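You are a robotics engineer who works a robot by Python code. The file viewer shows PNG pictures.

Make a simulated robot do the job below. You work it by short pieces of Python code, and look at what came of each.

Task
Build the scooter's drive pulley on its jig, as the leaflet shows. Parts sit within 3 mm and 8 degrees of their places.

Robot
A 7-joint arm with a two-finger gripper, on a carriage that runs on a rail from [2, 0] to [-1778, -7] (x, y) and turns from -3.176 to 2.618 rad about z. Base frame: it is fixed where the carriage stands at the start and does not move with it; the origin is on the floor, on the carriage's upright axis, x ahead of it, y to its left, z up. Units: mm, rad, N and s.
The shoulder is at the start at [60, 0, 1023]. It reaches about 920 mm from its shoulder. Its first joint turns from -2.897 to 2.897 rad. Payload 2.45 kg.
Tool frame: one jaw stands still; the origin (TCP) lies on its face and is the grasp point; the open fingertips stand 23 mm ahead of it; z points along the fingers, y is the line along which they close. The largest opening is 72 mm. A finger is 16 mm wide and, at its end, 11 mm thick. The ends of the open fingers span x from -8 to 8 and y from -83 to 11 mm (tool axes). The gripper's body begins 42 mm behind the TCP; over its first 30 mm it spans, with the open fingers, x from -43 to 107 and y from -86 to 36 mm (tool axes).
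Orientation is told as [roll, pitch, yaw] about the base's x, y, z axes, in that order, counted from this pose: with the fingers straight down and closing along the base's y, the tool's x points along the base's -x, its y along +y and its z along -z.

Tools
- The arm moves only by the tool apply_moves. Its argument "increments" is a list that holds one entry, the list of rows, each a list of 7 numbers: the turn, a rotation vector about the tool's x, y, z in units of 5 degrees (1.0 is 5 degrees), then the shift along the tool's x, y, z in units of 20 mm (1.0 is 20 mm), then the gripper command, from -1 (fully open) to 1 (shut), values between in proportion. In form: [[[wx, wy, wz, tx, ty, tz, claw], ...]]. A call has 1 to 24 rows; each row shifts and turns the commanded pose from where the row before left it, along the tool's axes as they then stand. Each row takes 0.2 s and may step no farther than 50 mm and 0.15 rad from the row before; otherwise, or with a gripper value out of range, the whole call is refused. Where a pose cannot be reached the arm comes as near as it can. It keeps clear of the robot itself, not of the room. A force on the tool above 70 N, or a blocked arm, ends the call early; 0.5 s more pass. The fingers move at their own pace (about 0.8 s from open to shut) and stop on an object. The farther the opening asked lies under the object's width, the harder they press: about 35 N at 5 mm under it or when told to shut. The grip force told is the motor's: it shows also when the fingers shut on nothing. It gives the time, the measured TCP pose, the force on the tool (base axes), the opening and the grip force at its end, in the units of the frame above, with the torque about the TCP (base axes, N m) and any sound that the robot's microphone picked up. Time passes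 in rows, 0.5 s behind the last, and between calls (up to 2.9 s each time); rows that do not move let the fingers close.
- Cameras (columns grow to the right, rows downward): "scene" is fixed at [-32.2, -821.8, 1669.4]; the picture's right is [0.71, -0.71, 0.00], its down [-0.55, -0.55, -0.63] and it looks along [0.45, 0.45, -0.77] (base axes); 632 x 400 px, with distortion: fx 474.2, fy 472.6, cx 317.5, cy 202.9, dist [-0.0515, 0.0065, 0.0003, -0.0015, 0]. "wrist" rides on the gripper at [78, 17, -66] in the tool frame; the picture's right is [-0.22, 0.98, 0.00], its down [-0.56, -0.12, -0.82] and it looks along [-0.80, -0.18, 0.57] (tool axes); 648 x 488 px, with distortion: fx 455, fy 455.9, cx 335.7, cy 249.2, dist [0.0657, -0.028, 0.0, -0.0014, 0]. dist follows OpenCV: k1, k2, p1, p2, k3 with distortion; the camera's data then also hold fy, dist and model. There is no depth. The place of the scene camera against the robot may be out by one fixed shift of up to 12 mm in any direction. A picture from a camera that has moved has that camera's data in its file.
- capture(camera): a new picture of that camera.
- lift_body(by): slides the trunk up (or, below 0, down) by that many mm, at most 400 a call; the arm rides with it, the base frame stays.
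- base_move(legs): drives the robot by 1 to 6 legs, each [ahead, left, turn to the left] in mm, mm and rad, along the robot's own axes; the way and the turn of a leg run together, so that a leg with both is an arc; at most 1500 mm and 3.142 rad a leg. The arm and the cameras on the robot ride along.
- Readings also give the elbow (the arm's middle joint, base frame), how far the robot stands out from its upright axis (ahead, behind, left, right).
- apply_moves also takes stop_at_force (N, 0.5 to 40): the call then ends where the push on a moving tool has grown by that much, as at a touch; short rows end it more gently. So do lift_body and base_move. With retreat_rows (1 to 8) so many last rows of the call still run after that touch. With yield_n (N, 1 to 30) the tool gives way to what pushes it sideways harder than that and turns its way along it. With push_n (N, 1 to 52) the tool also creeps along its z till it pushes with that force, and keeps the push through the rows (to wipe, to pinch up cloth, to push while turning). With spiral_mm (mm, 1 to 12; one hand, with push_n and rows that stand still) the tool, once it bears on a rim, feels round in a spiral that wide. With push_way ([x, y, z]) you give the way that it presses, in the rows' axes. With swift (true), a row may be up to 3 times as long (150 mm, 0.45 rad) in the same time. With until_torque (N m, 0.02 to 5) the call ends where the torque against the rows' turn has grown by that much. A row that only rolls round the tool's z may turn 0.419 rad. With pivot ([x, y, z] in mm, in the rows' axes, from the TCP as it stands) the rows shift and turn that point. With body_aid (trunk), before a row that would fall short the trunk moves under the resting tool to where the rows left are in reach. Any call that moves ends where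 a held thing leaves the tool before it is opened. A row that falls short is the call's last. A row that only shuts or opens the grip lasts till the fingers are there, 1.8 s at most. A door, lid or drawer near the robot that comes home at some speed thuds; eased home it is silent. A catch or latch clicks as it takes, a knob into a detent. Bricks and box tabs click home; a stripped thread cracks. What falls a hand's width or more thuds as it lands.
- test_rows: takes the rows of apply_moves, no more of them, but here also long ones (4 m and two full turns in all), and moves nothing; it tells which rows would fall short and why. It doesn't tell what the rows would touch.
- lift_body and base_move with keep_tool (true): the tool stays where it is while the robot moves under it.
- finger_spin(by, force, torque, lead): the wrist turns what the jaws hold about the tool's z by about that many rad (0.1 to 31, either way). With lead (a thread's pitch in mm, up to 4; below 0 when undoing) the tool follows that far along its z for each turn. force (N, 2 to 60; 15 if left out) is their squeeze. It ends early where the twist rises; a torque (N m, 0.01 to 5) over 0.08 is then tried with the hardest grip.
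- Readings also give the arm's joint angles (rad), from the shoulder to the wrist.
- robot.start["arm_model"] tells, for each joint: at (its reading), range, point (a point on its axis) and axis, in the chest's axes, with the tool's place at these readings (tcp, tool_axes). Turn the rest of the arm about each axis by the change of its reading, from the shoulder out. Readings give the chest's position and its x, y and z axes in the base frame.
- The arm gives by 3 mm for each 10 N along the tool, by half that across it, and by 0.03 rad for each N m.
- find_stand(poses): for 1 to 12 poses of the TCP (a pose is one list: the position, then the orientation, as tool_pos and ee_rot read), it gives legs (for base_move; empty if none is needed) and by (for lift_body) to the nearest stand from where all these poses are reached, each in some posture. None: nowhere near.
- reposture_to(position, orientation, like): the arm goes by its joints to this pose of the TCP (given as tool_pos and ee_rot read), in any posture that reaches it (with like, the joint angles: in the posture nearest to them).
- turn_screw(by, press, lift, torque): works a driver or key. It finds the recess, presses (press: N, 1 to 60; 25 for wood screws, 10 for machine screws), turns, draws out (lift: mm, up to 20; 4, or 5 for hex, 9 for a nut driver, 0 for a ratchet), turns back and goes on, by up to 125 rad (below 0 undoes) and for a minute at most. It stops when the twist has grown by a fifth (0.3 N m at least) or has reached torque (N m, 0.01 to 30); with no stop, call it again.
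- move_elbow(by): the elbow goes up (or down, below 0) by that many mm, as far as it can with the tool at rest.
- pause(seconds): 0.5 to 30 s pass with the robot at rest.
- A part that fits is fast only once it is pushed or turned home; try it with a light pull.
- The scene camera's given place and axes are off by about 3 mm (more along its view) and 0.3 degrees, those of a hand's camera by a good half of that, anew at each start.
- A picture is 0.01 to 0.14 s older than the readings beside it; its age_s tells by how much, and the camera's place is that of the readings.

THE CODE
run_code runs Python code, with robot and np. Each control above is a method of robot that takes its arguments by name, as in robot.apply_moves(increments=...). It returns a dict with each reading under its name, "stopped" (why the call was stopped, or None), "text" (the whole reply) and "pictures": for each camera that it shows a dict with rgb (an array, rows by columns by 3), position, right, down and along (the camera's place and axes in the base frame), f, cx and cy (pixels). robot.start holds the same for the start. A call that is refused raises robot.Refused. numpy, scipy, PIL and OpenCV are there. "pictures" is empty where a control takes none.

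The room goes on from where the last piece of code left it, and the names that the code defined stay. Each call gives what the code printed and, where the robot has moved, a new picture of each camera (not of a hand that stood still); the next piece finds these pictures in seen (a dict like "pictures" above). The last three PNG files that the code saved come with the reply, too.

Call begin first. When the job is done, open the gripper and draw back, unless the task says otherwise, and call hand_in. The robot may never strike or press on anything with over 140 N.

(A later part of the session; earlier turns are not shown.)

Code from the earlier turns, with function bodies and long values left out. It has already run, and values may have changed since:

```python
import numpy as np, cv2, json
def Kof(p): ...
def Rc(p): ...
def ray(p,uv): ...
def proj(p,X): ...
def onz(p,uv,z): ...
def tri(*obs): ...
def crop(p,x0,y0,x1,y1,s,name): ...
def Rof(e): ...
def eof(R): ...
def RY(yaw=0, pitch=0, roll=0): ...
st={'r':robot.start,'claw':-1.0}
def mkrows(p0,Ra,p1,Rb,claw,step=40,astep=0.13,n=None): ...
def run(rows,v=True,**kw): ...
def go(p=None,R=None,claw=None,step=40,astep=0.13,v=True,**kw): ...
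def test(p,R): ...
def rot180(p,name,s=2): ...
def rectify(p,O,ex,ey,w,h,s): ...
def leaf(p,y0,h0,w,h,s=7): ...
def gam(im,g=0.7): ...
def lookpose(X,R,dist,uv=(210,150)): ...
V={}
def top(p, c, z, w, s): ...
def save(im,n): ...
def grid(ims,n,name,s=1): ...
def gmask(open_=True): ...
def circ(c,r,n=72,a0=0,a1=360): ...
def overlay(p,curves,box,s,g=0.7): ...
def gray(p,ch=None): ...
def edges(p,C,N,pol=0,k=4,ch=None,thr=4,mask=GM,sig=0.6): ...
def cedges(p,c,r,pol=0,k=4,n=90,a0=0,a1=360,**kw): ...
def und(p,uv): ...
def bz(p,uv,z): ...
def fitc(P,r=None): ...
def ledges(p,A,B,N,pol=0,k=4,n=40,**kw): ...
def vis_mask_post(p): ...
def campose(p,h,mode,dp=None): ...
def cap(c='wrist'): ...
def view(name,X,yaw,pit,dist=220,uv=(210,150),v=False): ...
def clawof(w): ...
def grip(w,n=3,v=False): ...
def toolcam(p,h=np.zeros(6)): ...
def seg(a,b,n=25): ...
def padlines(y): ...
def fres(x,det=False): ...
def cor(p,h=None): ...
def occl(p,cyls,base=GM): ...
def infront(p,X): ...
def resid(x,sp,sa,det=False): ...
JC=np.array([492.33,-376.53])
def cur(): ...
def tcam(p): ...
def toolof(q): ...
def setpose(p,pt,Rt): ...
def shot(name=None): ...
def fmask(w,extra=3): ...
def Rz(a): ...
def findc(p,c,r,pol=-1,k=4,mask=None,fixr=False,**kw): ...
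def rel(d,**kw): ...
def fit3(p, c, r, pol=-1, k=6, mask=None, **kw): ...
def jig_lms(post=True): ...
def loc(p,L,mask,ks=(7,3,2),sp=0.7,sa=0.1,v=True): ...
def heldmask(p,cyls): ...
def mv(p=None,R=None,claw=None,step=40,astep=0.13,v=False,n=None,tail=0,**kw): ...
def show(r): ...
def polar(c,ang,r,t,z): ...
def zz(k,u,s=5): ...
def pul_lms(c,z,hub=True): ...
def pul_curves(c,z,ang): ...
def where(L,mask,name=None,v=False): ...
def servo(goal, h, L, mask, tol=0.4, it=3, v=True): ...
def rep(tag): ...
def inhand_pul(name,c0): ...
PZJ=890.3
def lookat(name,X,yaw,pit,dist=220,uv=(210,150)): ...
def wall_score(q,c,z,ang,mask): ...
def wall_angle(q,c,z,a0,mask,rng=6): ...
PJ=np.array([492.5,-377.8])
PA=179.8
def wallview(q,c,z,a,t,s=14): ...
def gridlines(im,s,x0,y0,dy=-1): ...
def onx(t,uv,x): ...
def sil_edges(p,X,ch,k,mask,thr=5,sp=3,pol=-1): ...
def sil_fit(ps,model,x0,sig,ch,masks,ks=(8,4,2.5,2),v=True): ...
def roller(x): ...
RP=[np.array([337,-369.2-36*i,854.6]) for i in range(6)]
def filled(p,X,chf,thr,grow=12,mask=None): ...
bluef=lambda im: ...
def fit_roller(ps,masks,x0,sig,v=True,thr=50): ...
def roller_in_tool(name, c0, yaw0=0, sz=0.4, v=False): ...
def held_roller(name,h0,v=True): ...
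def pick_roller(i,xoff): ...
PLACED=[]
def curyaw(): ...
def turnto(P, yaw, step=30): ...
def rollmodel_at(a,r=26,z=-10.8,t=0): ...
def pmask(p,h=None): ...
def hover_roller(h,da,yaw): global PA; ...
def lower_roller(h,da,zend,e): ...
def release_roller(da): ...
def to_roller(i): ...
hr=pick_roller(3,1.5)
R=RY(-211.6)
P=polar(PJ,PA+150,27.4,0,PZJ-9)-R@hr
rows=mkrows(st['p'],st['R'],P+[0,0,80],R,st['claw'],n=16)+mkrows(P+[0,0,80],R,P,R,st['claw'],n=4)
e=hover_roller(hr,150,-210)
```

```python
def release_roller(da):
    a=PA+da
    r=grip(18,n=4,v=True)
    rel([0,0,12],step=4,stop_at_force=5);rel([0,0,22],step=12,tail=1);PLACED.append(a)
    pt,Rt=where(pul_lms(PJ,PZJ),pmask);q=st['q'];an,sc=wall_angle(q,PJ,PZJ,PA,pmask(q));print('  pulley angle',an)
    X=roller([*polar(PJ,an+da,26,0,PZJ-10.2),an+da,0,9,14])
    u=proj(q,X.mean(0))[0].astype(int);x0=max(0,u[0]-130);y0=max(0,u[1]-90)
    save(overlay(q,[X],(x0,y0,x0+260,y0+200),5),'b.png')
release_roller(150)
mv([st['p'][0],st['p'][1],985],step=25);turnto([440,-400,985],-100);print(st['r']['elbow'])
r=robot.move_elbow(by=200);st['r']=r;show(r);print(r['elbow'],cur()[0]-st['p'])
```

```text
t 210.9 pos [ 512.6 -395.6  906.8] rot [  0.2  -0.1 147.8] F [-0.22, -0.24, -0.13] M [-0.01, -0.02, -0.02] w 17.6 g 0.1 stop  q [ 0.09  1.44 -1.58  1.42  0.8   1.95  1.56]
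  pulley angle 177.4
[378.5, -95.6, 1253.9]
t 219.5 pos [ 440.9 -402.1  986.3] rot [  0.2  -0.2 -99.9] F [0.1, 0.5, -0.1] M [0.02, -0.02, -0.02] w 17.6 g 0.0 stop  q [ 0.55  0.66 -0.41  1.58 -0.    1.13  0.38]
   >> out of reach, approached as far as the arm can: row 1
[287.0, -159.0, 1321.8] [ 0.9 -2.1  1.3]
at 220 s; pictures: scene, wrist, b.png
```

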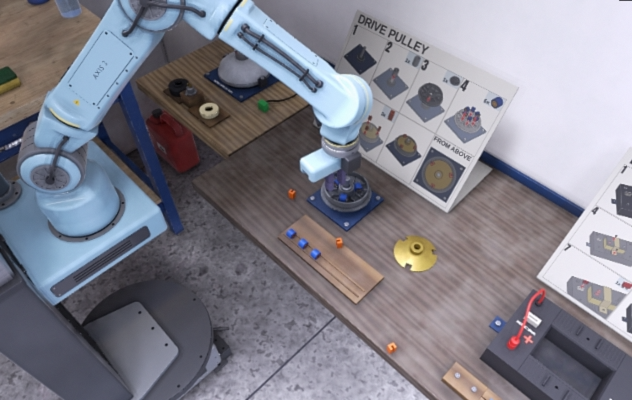

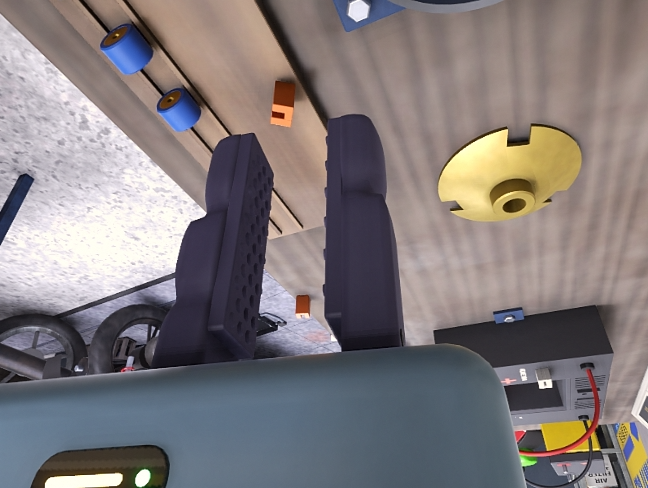

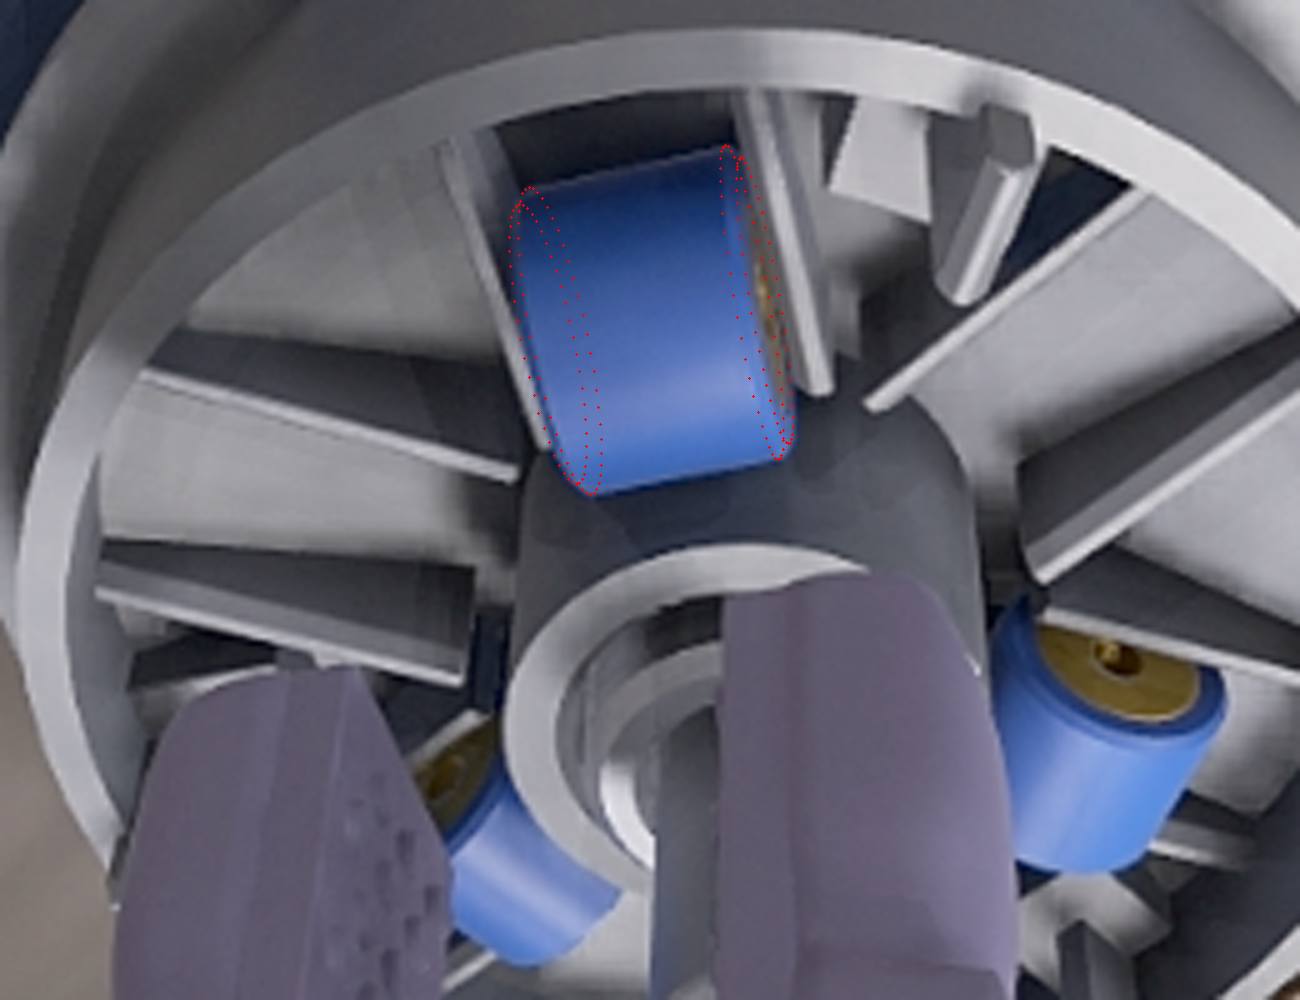

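```python
st['yaw']=-100.
to_roller(2);hr=pick_roller(2,-1.2);print(hr)
assert hr is not None and abs(hr[2]-26.5)<1.5 and 11<st['r']['gripper_width']<14.5
e=hover_roller(hr,-150,30);r=lower_roller(hr,-150,-0.9-(hr[2]-23),e)
```

```text
hover err [-1.41  2.59  0.85] yaw 0.8
  hover err [ 0.69 -1.18  0.38] yaw 0.7
  hover err [-0.32 -0.26 -0.94] yaw 1.1
  down err [-0.27 -0.11 -0.17]
t 229.7 pos [ 335.3 -431.4  881.7] rot [-0.2 -0.1  0.3] F [-0.06, 0.27, 0.06] M [0.01, 0.01, -0.01] w 13.0 g 34.0 stop  q [ 1.04  0.71  0.05  1.82 -0.24  0.71 -1.15]
  fit [-1.5  -7.43 26.11 -0.04  0.41  9.1  14.39] n [29] med px 0.07
[-1.5  -7.43 26.11]
   c 37 0.03 0.04;   c 38 -0.03 0.04;   c 9 -0.0 0.07;
   corr [-1.34 -0.17 -0.2   0.01  0.01 -0.  ]
  pulley angle 177.60000000000002 33.00883219294406
  servo err [ 1.03  1.72 -5.72] rot [ 0.13 -0.12  0.02]
  servo err [-0.37  0.32  0.47] rot [ 0.17 -0.09  0.1 ]
  servo err [ 0.45 -0.44  0.04] rot [ 0.23 -0.08  0.11]
  servo err [ 0.36 -0.28 -0.1 ] rot [ 0.21 -0.09  0.12]
t 239.5 pos [ 512.3 -358.2  911.6] rot [ 0.1 -0.2 27.5] F [0.43, -0.7, 0.48] M [0.02, -0.02, 0.0] w 13.0 g 34.6 stop  q [ 0.79  0.79  0.18  1.53 -0.43  0.98 -1.28]
  roller at (r,t,z) [27.12  0.12 -4.51]
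at 240 s; pictures: scene, wrist, a.png
```

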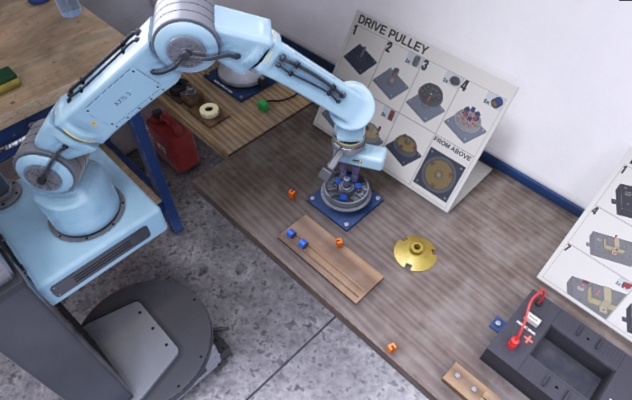

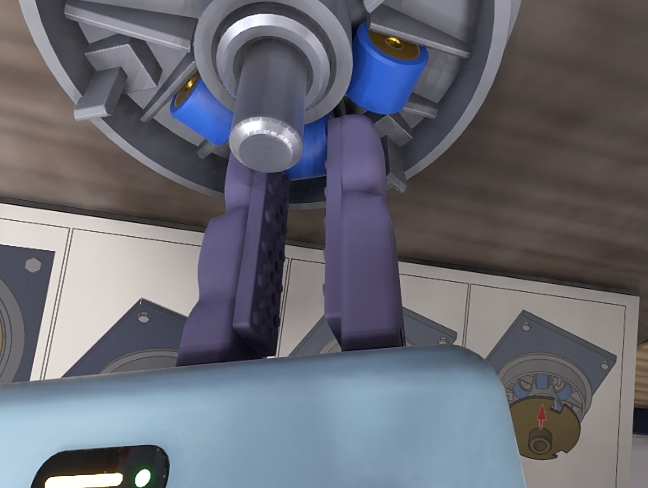

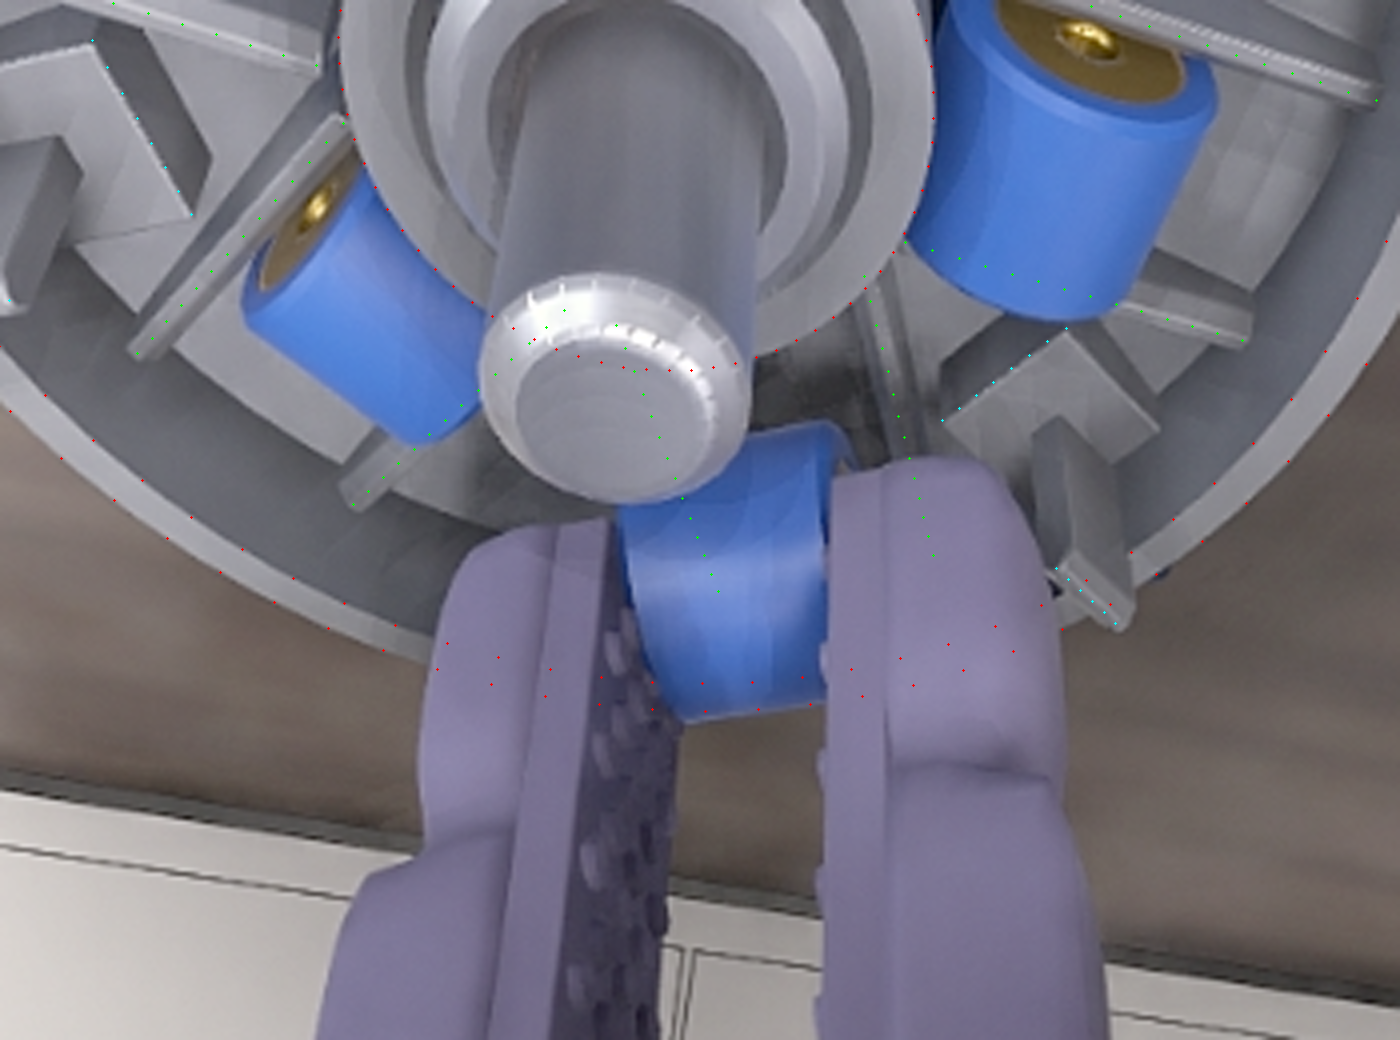

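```python
release_roller(-150)
```

```text
t 240.7 pos [ 512.8 -358.5  911.5] rot [-0.1  0.2 27.4] F [0.04, -0.19, 0.12] M [0.01, 0.08, 0.01] w 17.6 g 0.1 stop  q [ 0.78  0.79  0.18  1.53 -0.43  0.98 -1.28]
  pulley angle 177.4
at 243 s; pictures: scene, wrist, b.png
```

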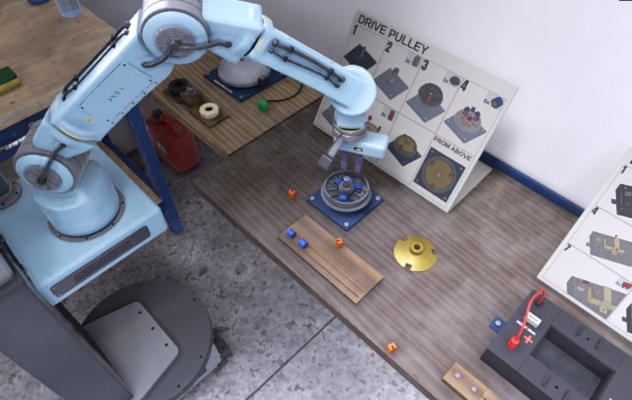

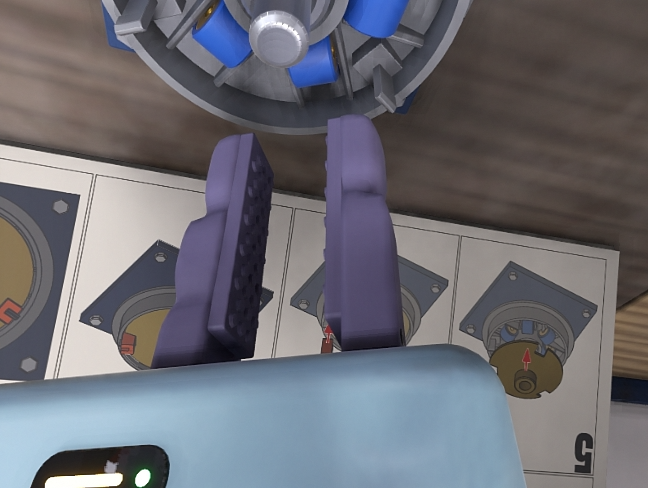

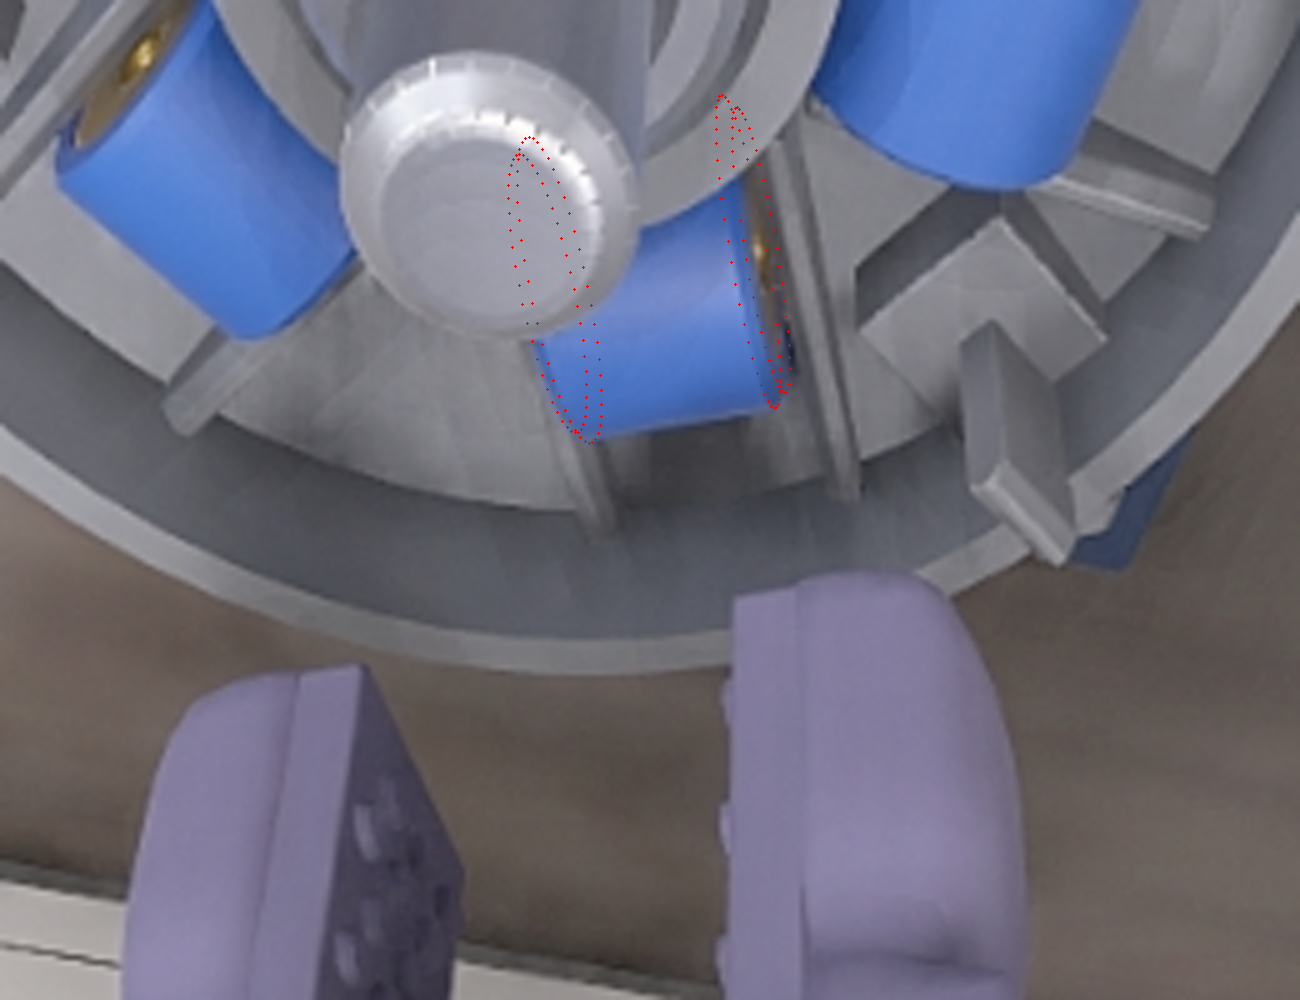

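```python
to_roller(1);hr=pick_roller(1,-1.2);print(hr)
assert hr is not None and abs(hr[2]-26.5)<1.5 and 11<st['r']['gripper_width']<14.5
e=hover_roller(hr,90,-90);r=lower_roller(hr,90,-0.5-(hr[2]-23),e)
```

```text
hover err [-0.79  0.45 -1.86] yaw 0.3
  hover err [-0.9   0.4   0.59] yaw 0.9
  hover err [ 0.23 -0.29  0.34] yaw 0.6
  down err [-0.69 -0.29 -0.05]
t 251.7 pos [ 336.4 -395.   882.2] rot [-0.1  0.   0.3] F [-0.01, -0.26, -0.1] M [-0.03, 0.02, 0.0] w 12.7 g 34.8 stop  q [ 1.    0.66  0.05  1.92 -0.23  0.64 -1.08]
  fit [-1.87 -7.46 26.69 -0.06  0.57  9.1  14.38] n [30] med px 0.1
[-1.87 -7.46 26.69]
   c 36 0.01 0.03;   c 25 0.01 0.04;   c 5 -0.04 0.04;
   corr [-1.05 -1.27  0.97 -0.   -0.    0.  ]
  pulley angle 177.20000000000002 55.96725636430626
  servo err [ 1.31  2.79 -4.95] rot [-0.01  0.1   0.25]
  servo err [-0.02 -0.18  0.05] rot [-0.04  0.01  0.28]
  servo err [-0.17 -0.2  -1.4 ] rot [-0.04 -0.05  0.3 ]
  servo err [-0.1  -0.19  0.89] rot [-0.05 -0.04  0.26]
t 262.3 pos [ 499.6 -400.9  912.7] rot [ -0.1   0.  -92.5] F [-0.5, 0.27, -0.01] M [-0.01, 0.0, 0.01] w 12.7 g 34.9 stop  q [ 0.55  0.84 -0.33  1.45  0.03  1.06  0.36]
  roller at (r,t,z) [27.32  0.05 -4.43]
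at 262 s; pictures: scene, wrist, a.png
```

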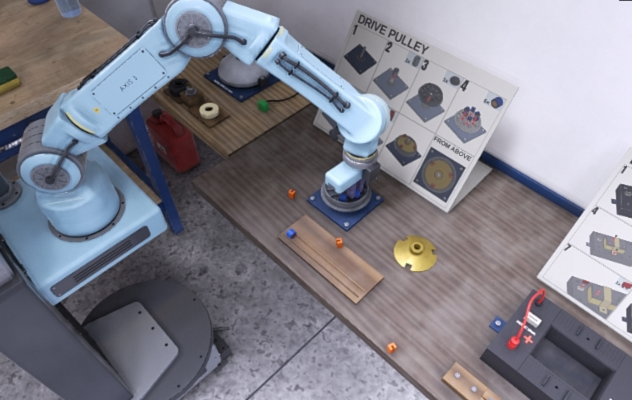

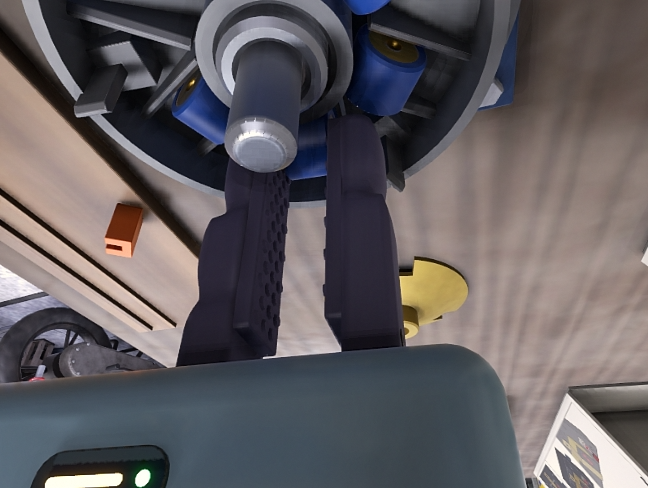

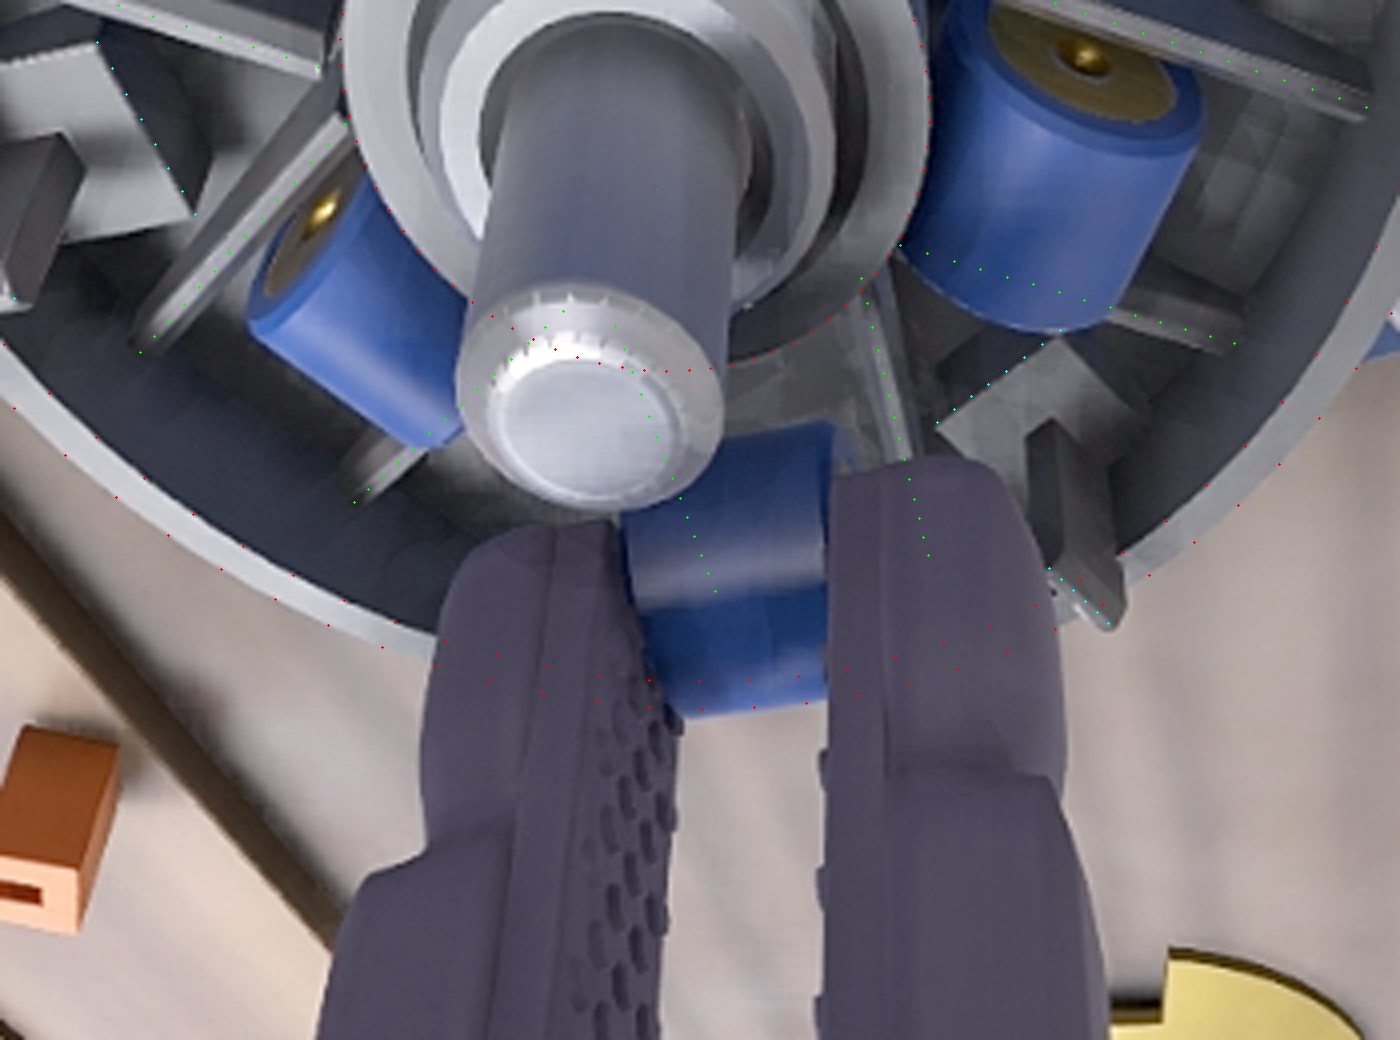

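```python
release_roller(90)
to_roller(0);hr=pick_roller(0,-1.2);print(hr)
assert hr is not None and abs(hr[2]-26.5)<1.5 and 11<st['r']['gripper_width']<14.5
e=hover_roller(hr,-30,-210);r=lower_roller(hr,-30,-0.5-(hr[2]-23),e);print(st['r']['elbow'])
```

```text
t 263.5 pos [ 499.6 -400.9  912.7] rot [ -0.1   0.  -92.5] F [-0.2, -0.08, -0.1] M [0.03, 0.01, -0.01] w 17.5 g 0.1 stop  q [ 0.55  0.84 -0.33  1.45  0.03  1.06  0.36]
  pulley angle 176.8
  hover err [-1.22 -0.24 -1.34] yaw 1.7
  hover err [ 0.43 -0.16 -0.29] yaw 1.3
  down err [-0.14 -0.16  0.88]
  down err [-0.06 -0.02 -0.3 ]
t 275.3 pos [ 334.8 -359.7  881.6] rot [-0.2  0.1  0.4] F [0.12, 0.18, 0.03] M [0.02, -0.03, -0.01] w 12.8 g 35.3 stop  q [ 0.96  0.62  0.06  2.03 -0.23  0.57 -0.99]
  fit [-1.59 -7.48 26.35 -0.02  0.06  9.1  14.39] n [31] med px 0.07
[-1.59 -7.48 26.35]
   c 38 0.01 0.04;   c 35 -0.01 0.03;   c 5 -0.02 0.07;
   corr [-0.95 -0.56  0.68 -0.01  0.01 -0.  ]
  pulley angle 177.20000000000002 54.0021252816292
  servo err [ 2.57  2.19 -4.75] rot [-0.08  0.36  0.3 ]
  servo err [-0.17 -0.59  0.07] rot [-0.06  0.39  0.32]
  servo err [-0.25 -0.5  -1.11] rot [-0.07  0.32  0.38]
  servo err [ 0.04 -0.16  0.77] rot [-0.14  0.35  0.39]
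t 290.8 pos [ 468.4 -369.7  912.6] rot [  0.2  -0.2 147.8] F [-0.03, 0.25, 0.34] M [0.01, 0.0, 0.01] w 12.8 g 34.9 stop  q [ 0.22  0.9  -0.83  1.64  0.47  1.13  2.06]
  roller at (r,t,z) [27.68  0.68 -3.96]
[378.5, -103.1, 1257.6]
at 291 s; pictures: scene, wrist, b.png, a.png
```

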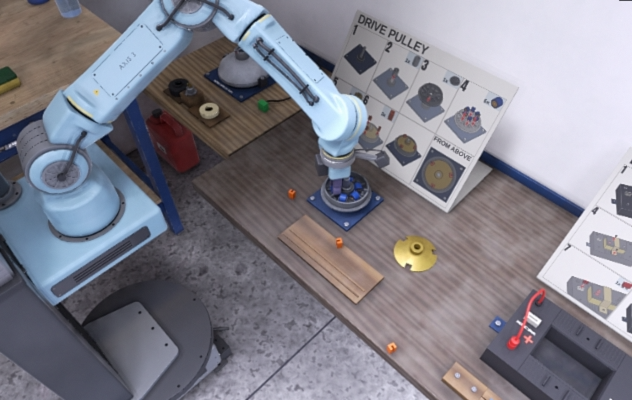

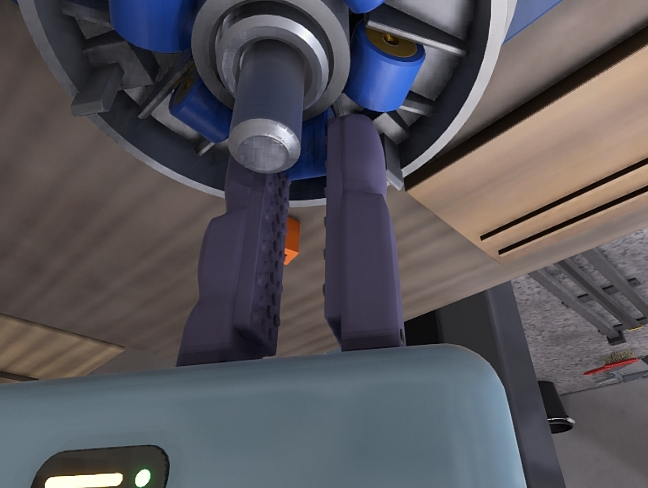

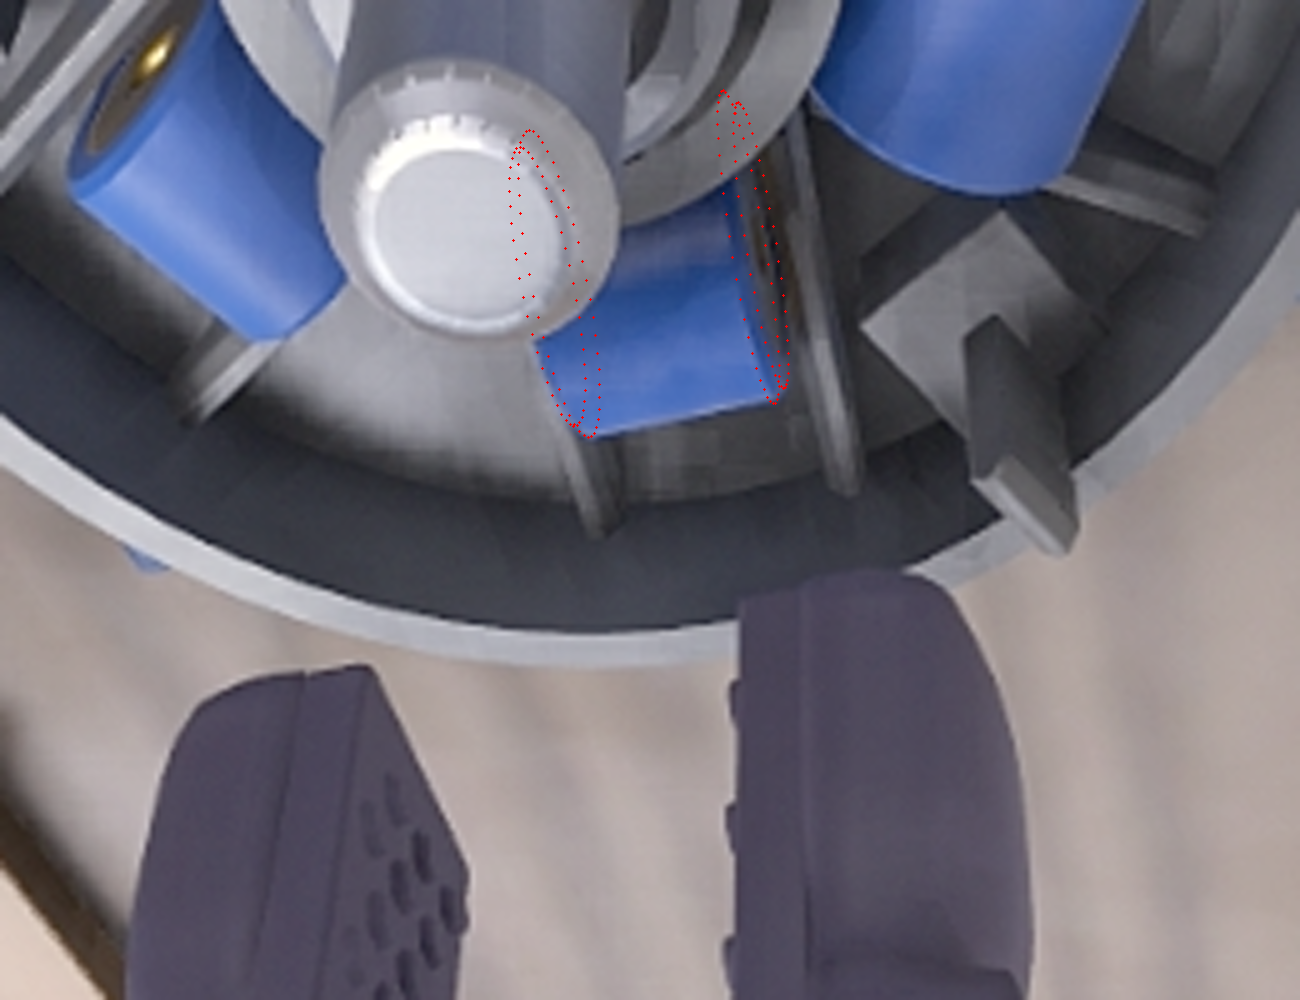

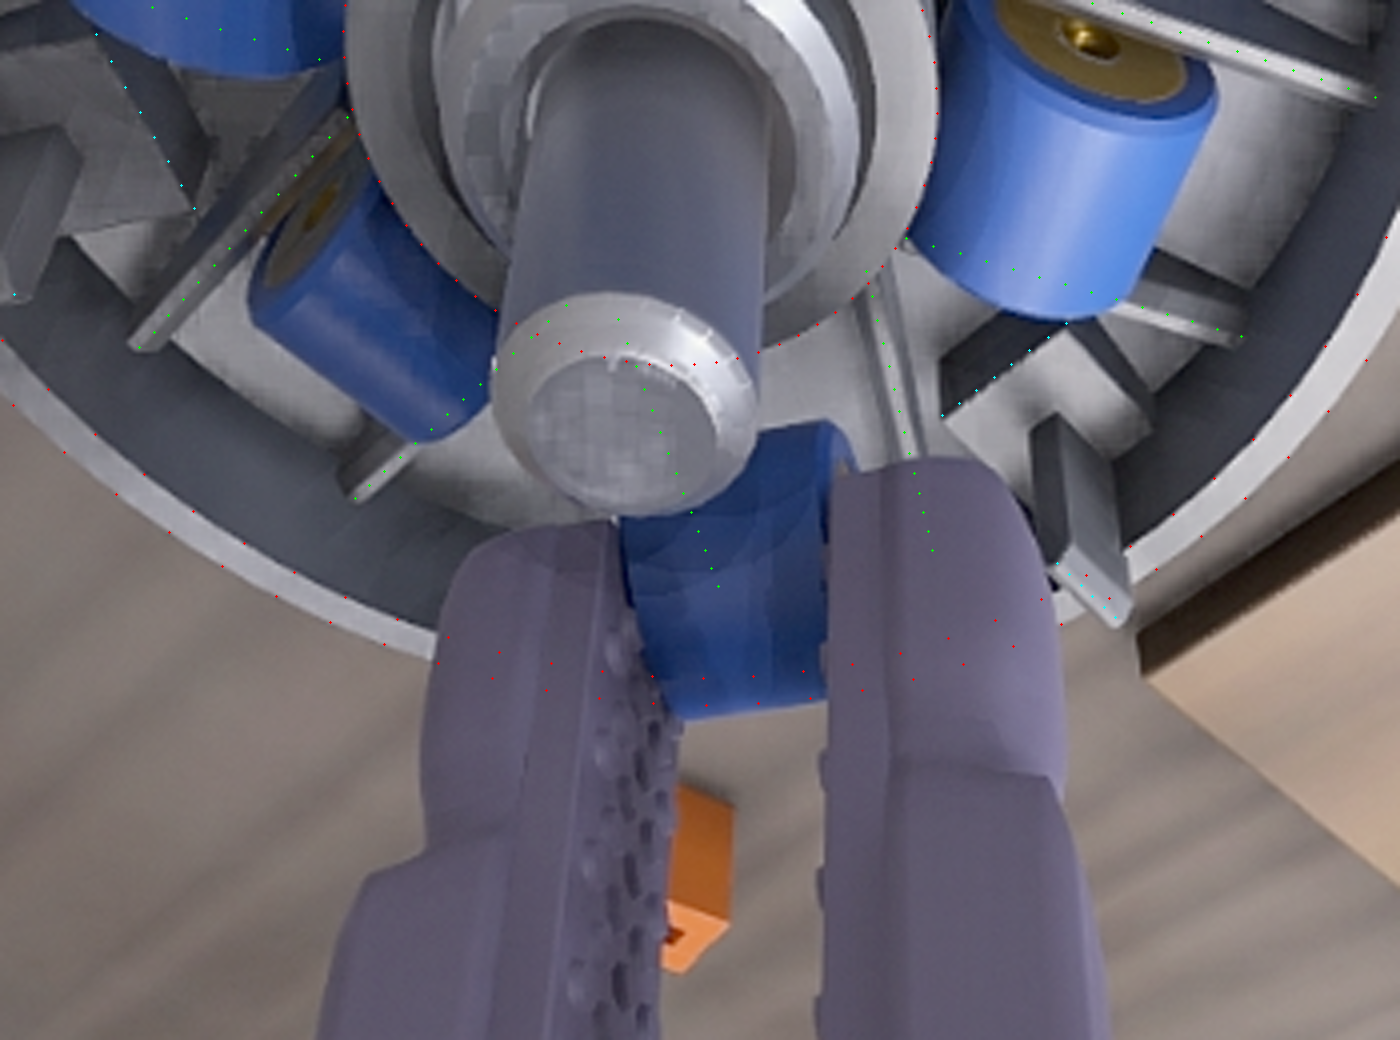

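```python
release_roller(-30)
mv([st['p'][0],st['p'][1],1000],step=25);turnto([460,-400,1000],-60);grip(72)
p=lookat('m2',[*JC,885],-60,32,215);st['yaw']=-60.
q=loc(p,pul_lms(PJ,PZJ),pmask(p));an,sc=wall_angle(q,PJ,PZJ,PA,pmask(q));print(an);PA=an
print('post rel. pulley',findc(q,[*JC,916.15],6.56,k=5))
RPL=np.array([494,-578,860.])
p1=lookat('q0',RPL,-60,25,215);p2=lookat('q1',RPL,0,25,215);p3=lookat('q2',RPL,50,12,215);p4=lookat('q3',RPL,0,0,230,(210,120));st['yaw']=0.
save(overlay(q,[roller([*polar(PJ,PA+30+60*i,26,0,PZJ-10.2),PA+30+60*i,0,9,14])[::2] for i in range(6)],(70,10,340,280),5),'a.png')
grid([V[k]['rgb'] for k in ('q0','q1','q2','q3')],2,'b.png')
```

```text
t 292.0 pos [ 468.4 -369.8  912.6] rot [  0.2  -0.2 147.8] F [0.17, 0.15, 0.06] M [0.0, 0.0, 0.02] w 17.7 g 0.1 stop  q [ 0.22  0.9  -0.83  1.64  0.47  1.13  2.06]
  pulley angle 177.4
   c 115 0.0 0.03;   c 110 -0.01 0.05;   c 34 0.01 0.04;
   corr [-0.29 -0.84  0.64  0.03  0.04  0.  ]
177.4
post rel. pulley (array([ 492.22, -377.42,  916.15]), np.float64(6.145740305826907), np.float64(0.14059920178071028), 71)
!! off [  1.24 132.16  18.26] [3.8  2.32 0.29]
t 304.5 pos [ 551.6 -406.4  976.6] rot [ -0.1  29.5 -59.8] F [0.6, -0.1, 0.2] M [-0.01, 0.0, -0.01] w 72.3 g 0.1 stop  q [ 0.72  1.27 -0.11  0.31 -1.    2.83 -0.94]
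   >> out of reach, approached as far as the arm can: row 2 (row 2: joint 6 at its end (1 is at the shoulder); short by 16.0 mm and 0.017 rad)
!! off [  1.08 131.47  22.56] [4.12 2.36 0.36]
t 306.8 pos [ 489.1 -378.   980.9] rot [ 4.6 27.3  2.4] F [0.04, -0.15, -0.45] M [0.0, 0.02, 0.01] w 72.3 g 0.1 stop  q [ 0.68  0.88  0.06  1.14 -0.87  1.89 -1.2 ]
!! off [  2.56 132.26  22.52] [3.7  2.49 0.42]
t 308.6 pos [ 426.1 -423.1  977. ] rot [ 4.4 10.7 51.3] F [0.29, 0.03, -0.22] M [-0.01, -0.01, 0.01] w 72.3 g 0.0 stop  q [ 0.98  0.69  0.29  1.52 -0.78  1.25 -1.75]
!! off [  1.48 132.16  24.68] [ 3.9   2.58 -0.09]
t 310.6 pos [ 449.6 -374.4  991.1] rot [3.9 2.6 0. ] F [-0.03, 0.05, -0.07] M [-0.03, -0.01, -0.03] w 72.3 g 0.0 stop  q [ 0.92  0.64  0.23  1.55 -0.48  1.24 -1.  ]
at 311 s; pictures: scene, wrist, a.png, b.png
```

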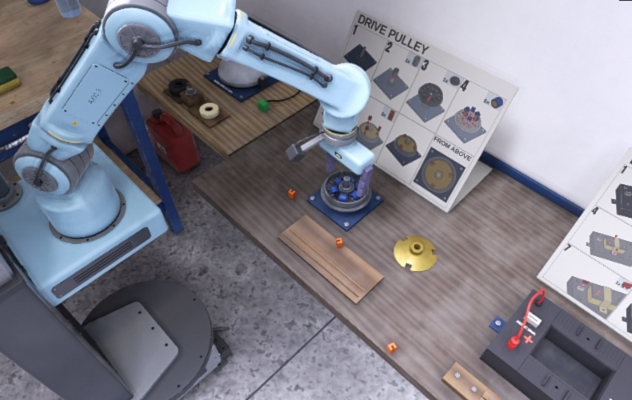

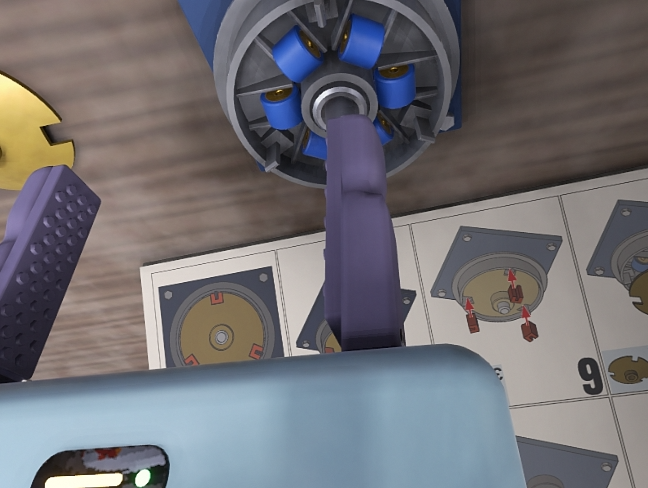

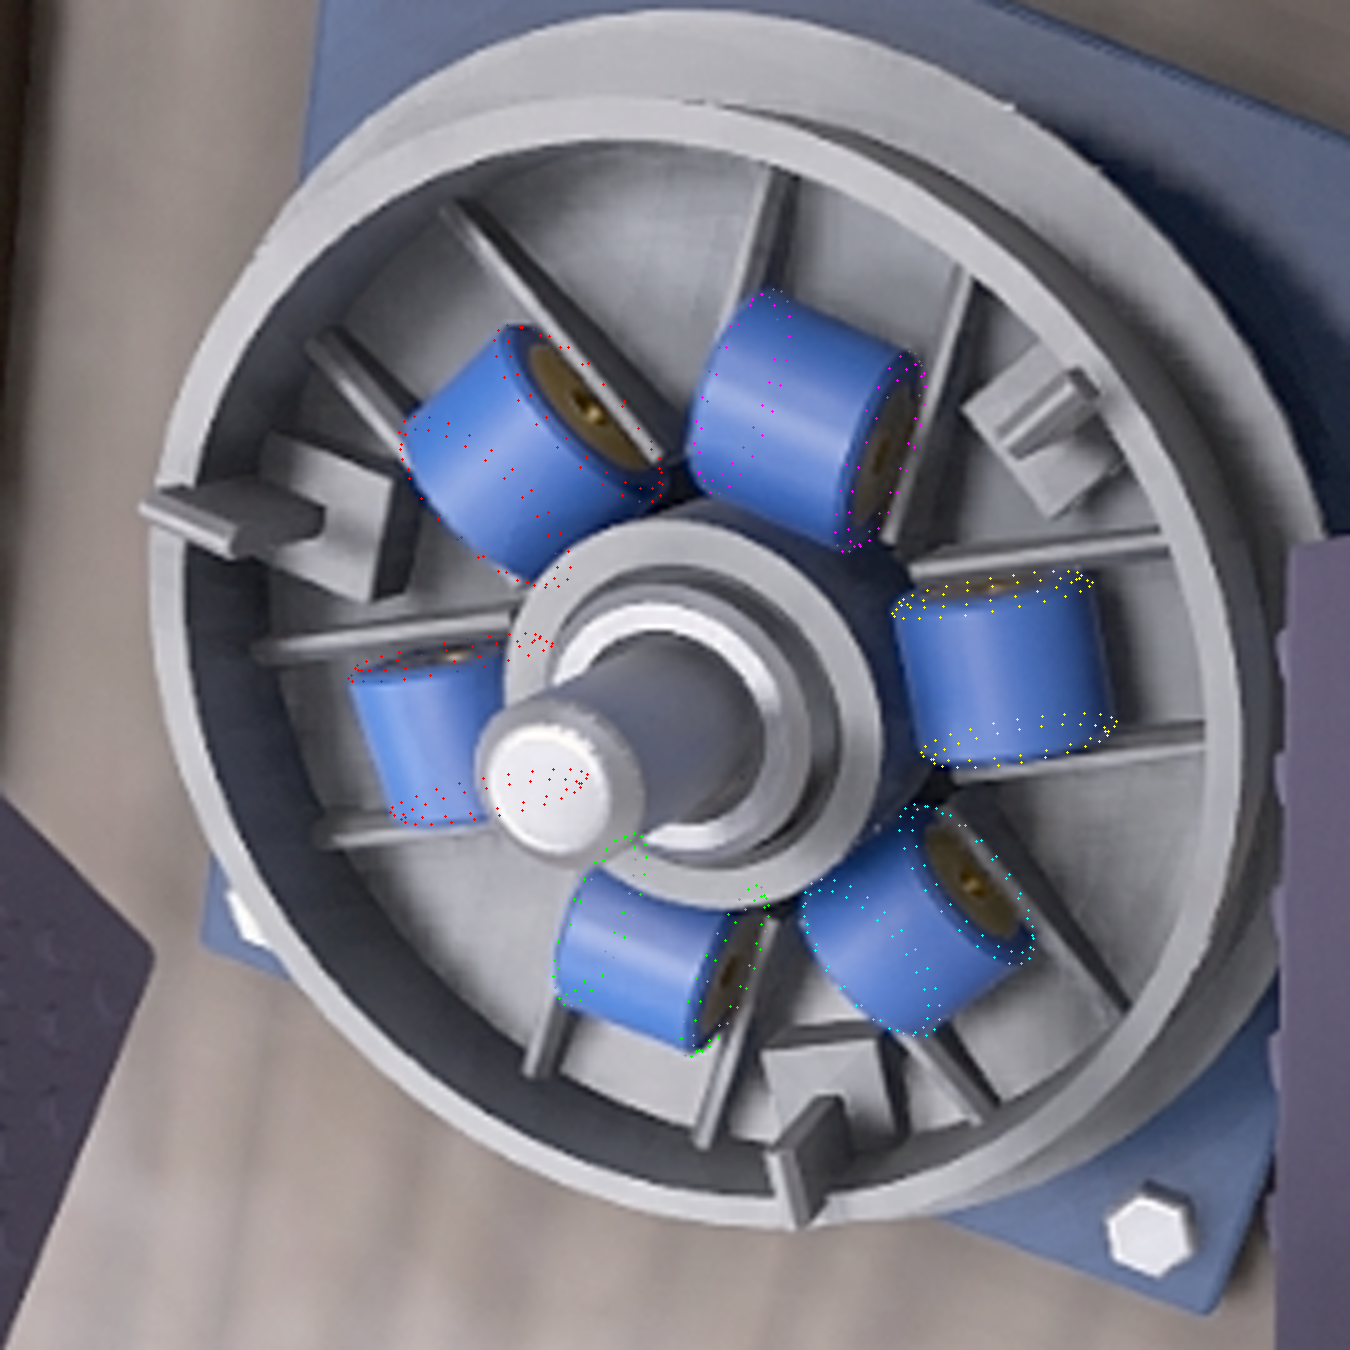

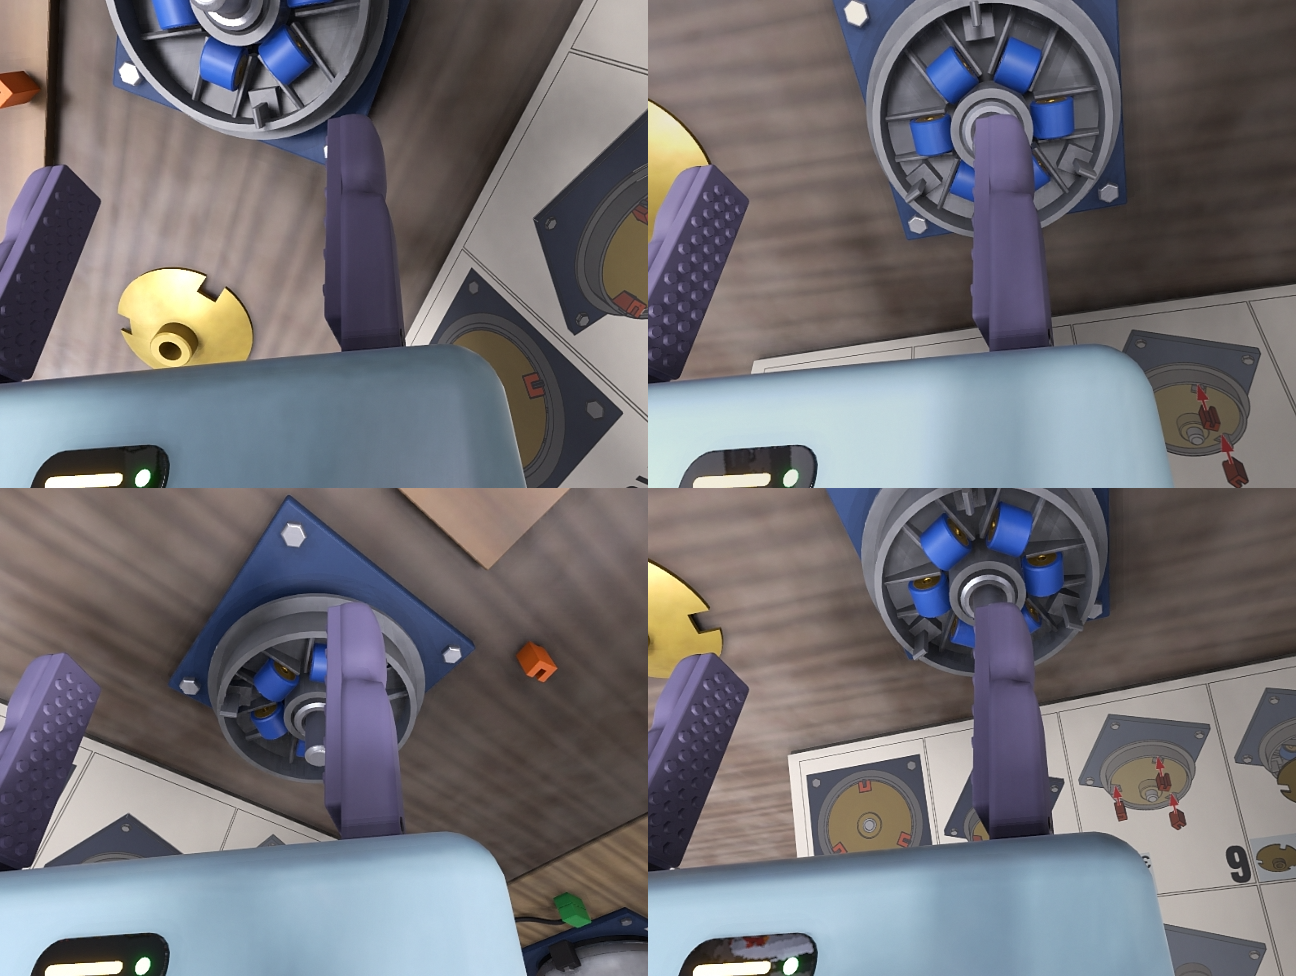

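```python
_mv0=mv
def run(rows,v=True,**kw):
    for i in range(0,len(rows),24):
        r=robot.apply_moves(increments=[rows[i:i+24]],**kw); st['r']=r
        if 'out of reach' in r['text']:
            show(r);st['p'],st['R']=cur();raise RuntimeError('short')
        if r['stopped']: break
    if v or r['stopped']: show(r)
    return r
def mv(*a,**kw):
    r=_mv0(*a,**kw)
    if np.linalg.norm(cur()[0]-st['p'])>7: st['p'],st['R']=cur();raise RuntimeError('lost track')
    return r
st['p'],st['R']=cur()
mv([440,-420,1010],RY(0),tail=2,v=True)
print(robot.find_stand(poses=[[494,-566,880,0,0,0],[494,-566,980,0,0,0],[294,-670,875,0,0,0]])['text'])
r=robot.base_move(legs=[[0,0,-0.75]],keep_tool=True);st['r']=r;print(r['text'])
```

```text
t 311.6 pos [ 442.7 -421.6 1009. ] rot [ 0.3 -0.2  0.1] F [0.17, -0.69, -0.07] M [-0.02, 0.02, -0.02] w 72.3 g 0.0 stop  q [ 0.98  0.64  0.22  1.47 -0.48  1.23 -1.07]
legs: None
by: None
clock: 318.1
tool_pos: [439.5, -425.7, 1008.3]
ee_rot: [0.002, -0.002, -0.002]
wrist_force: [-0.4, 0.3, -0.4]
moment: [0.0, 0.0, -0.02]
gripper_width: 72.3
grasp_force: 0.0
joint angles: [0.293, 0.627, 0.431, 1.55, -0.62, 1.208, -0.873]
elbow: [193.2, -261.8, 1328.0]
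trunk travel left (down, up): [-502.0, 88.0]
robot x, y, heading: [2.4, 1.3, -0.76]
stands out: [681.0, 1526.0, 235.0, 1455.0]
chest position: [-0.5, 0.8, 1018.5]
chest axes: [[0.7286, -0.6849, 0.0], [0.6849, 0.7286, -0.0001], [0.0, 0.0, 1.0]]
at 318 s; pictures: scene, wrist
```

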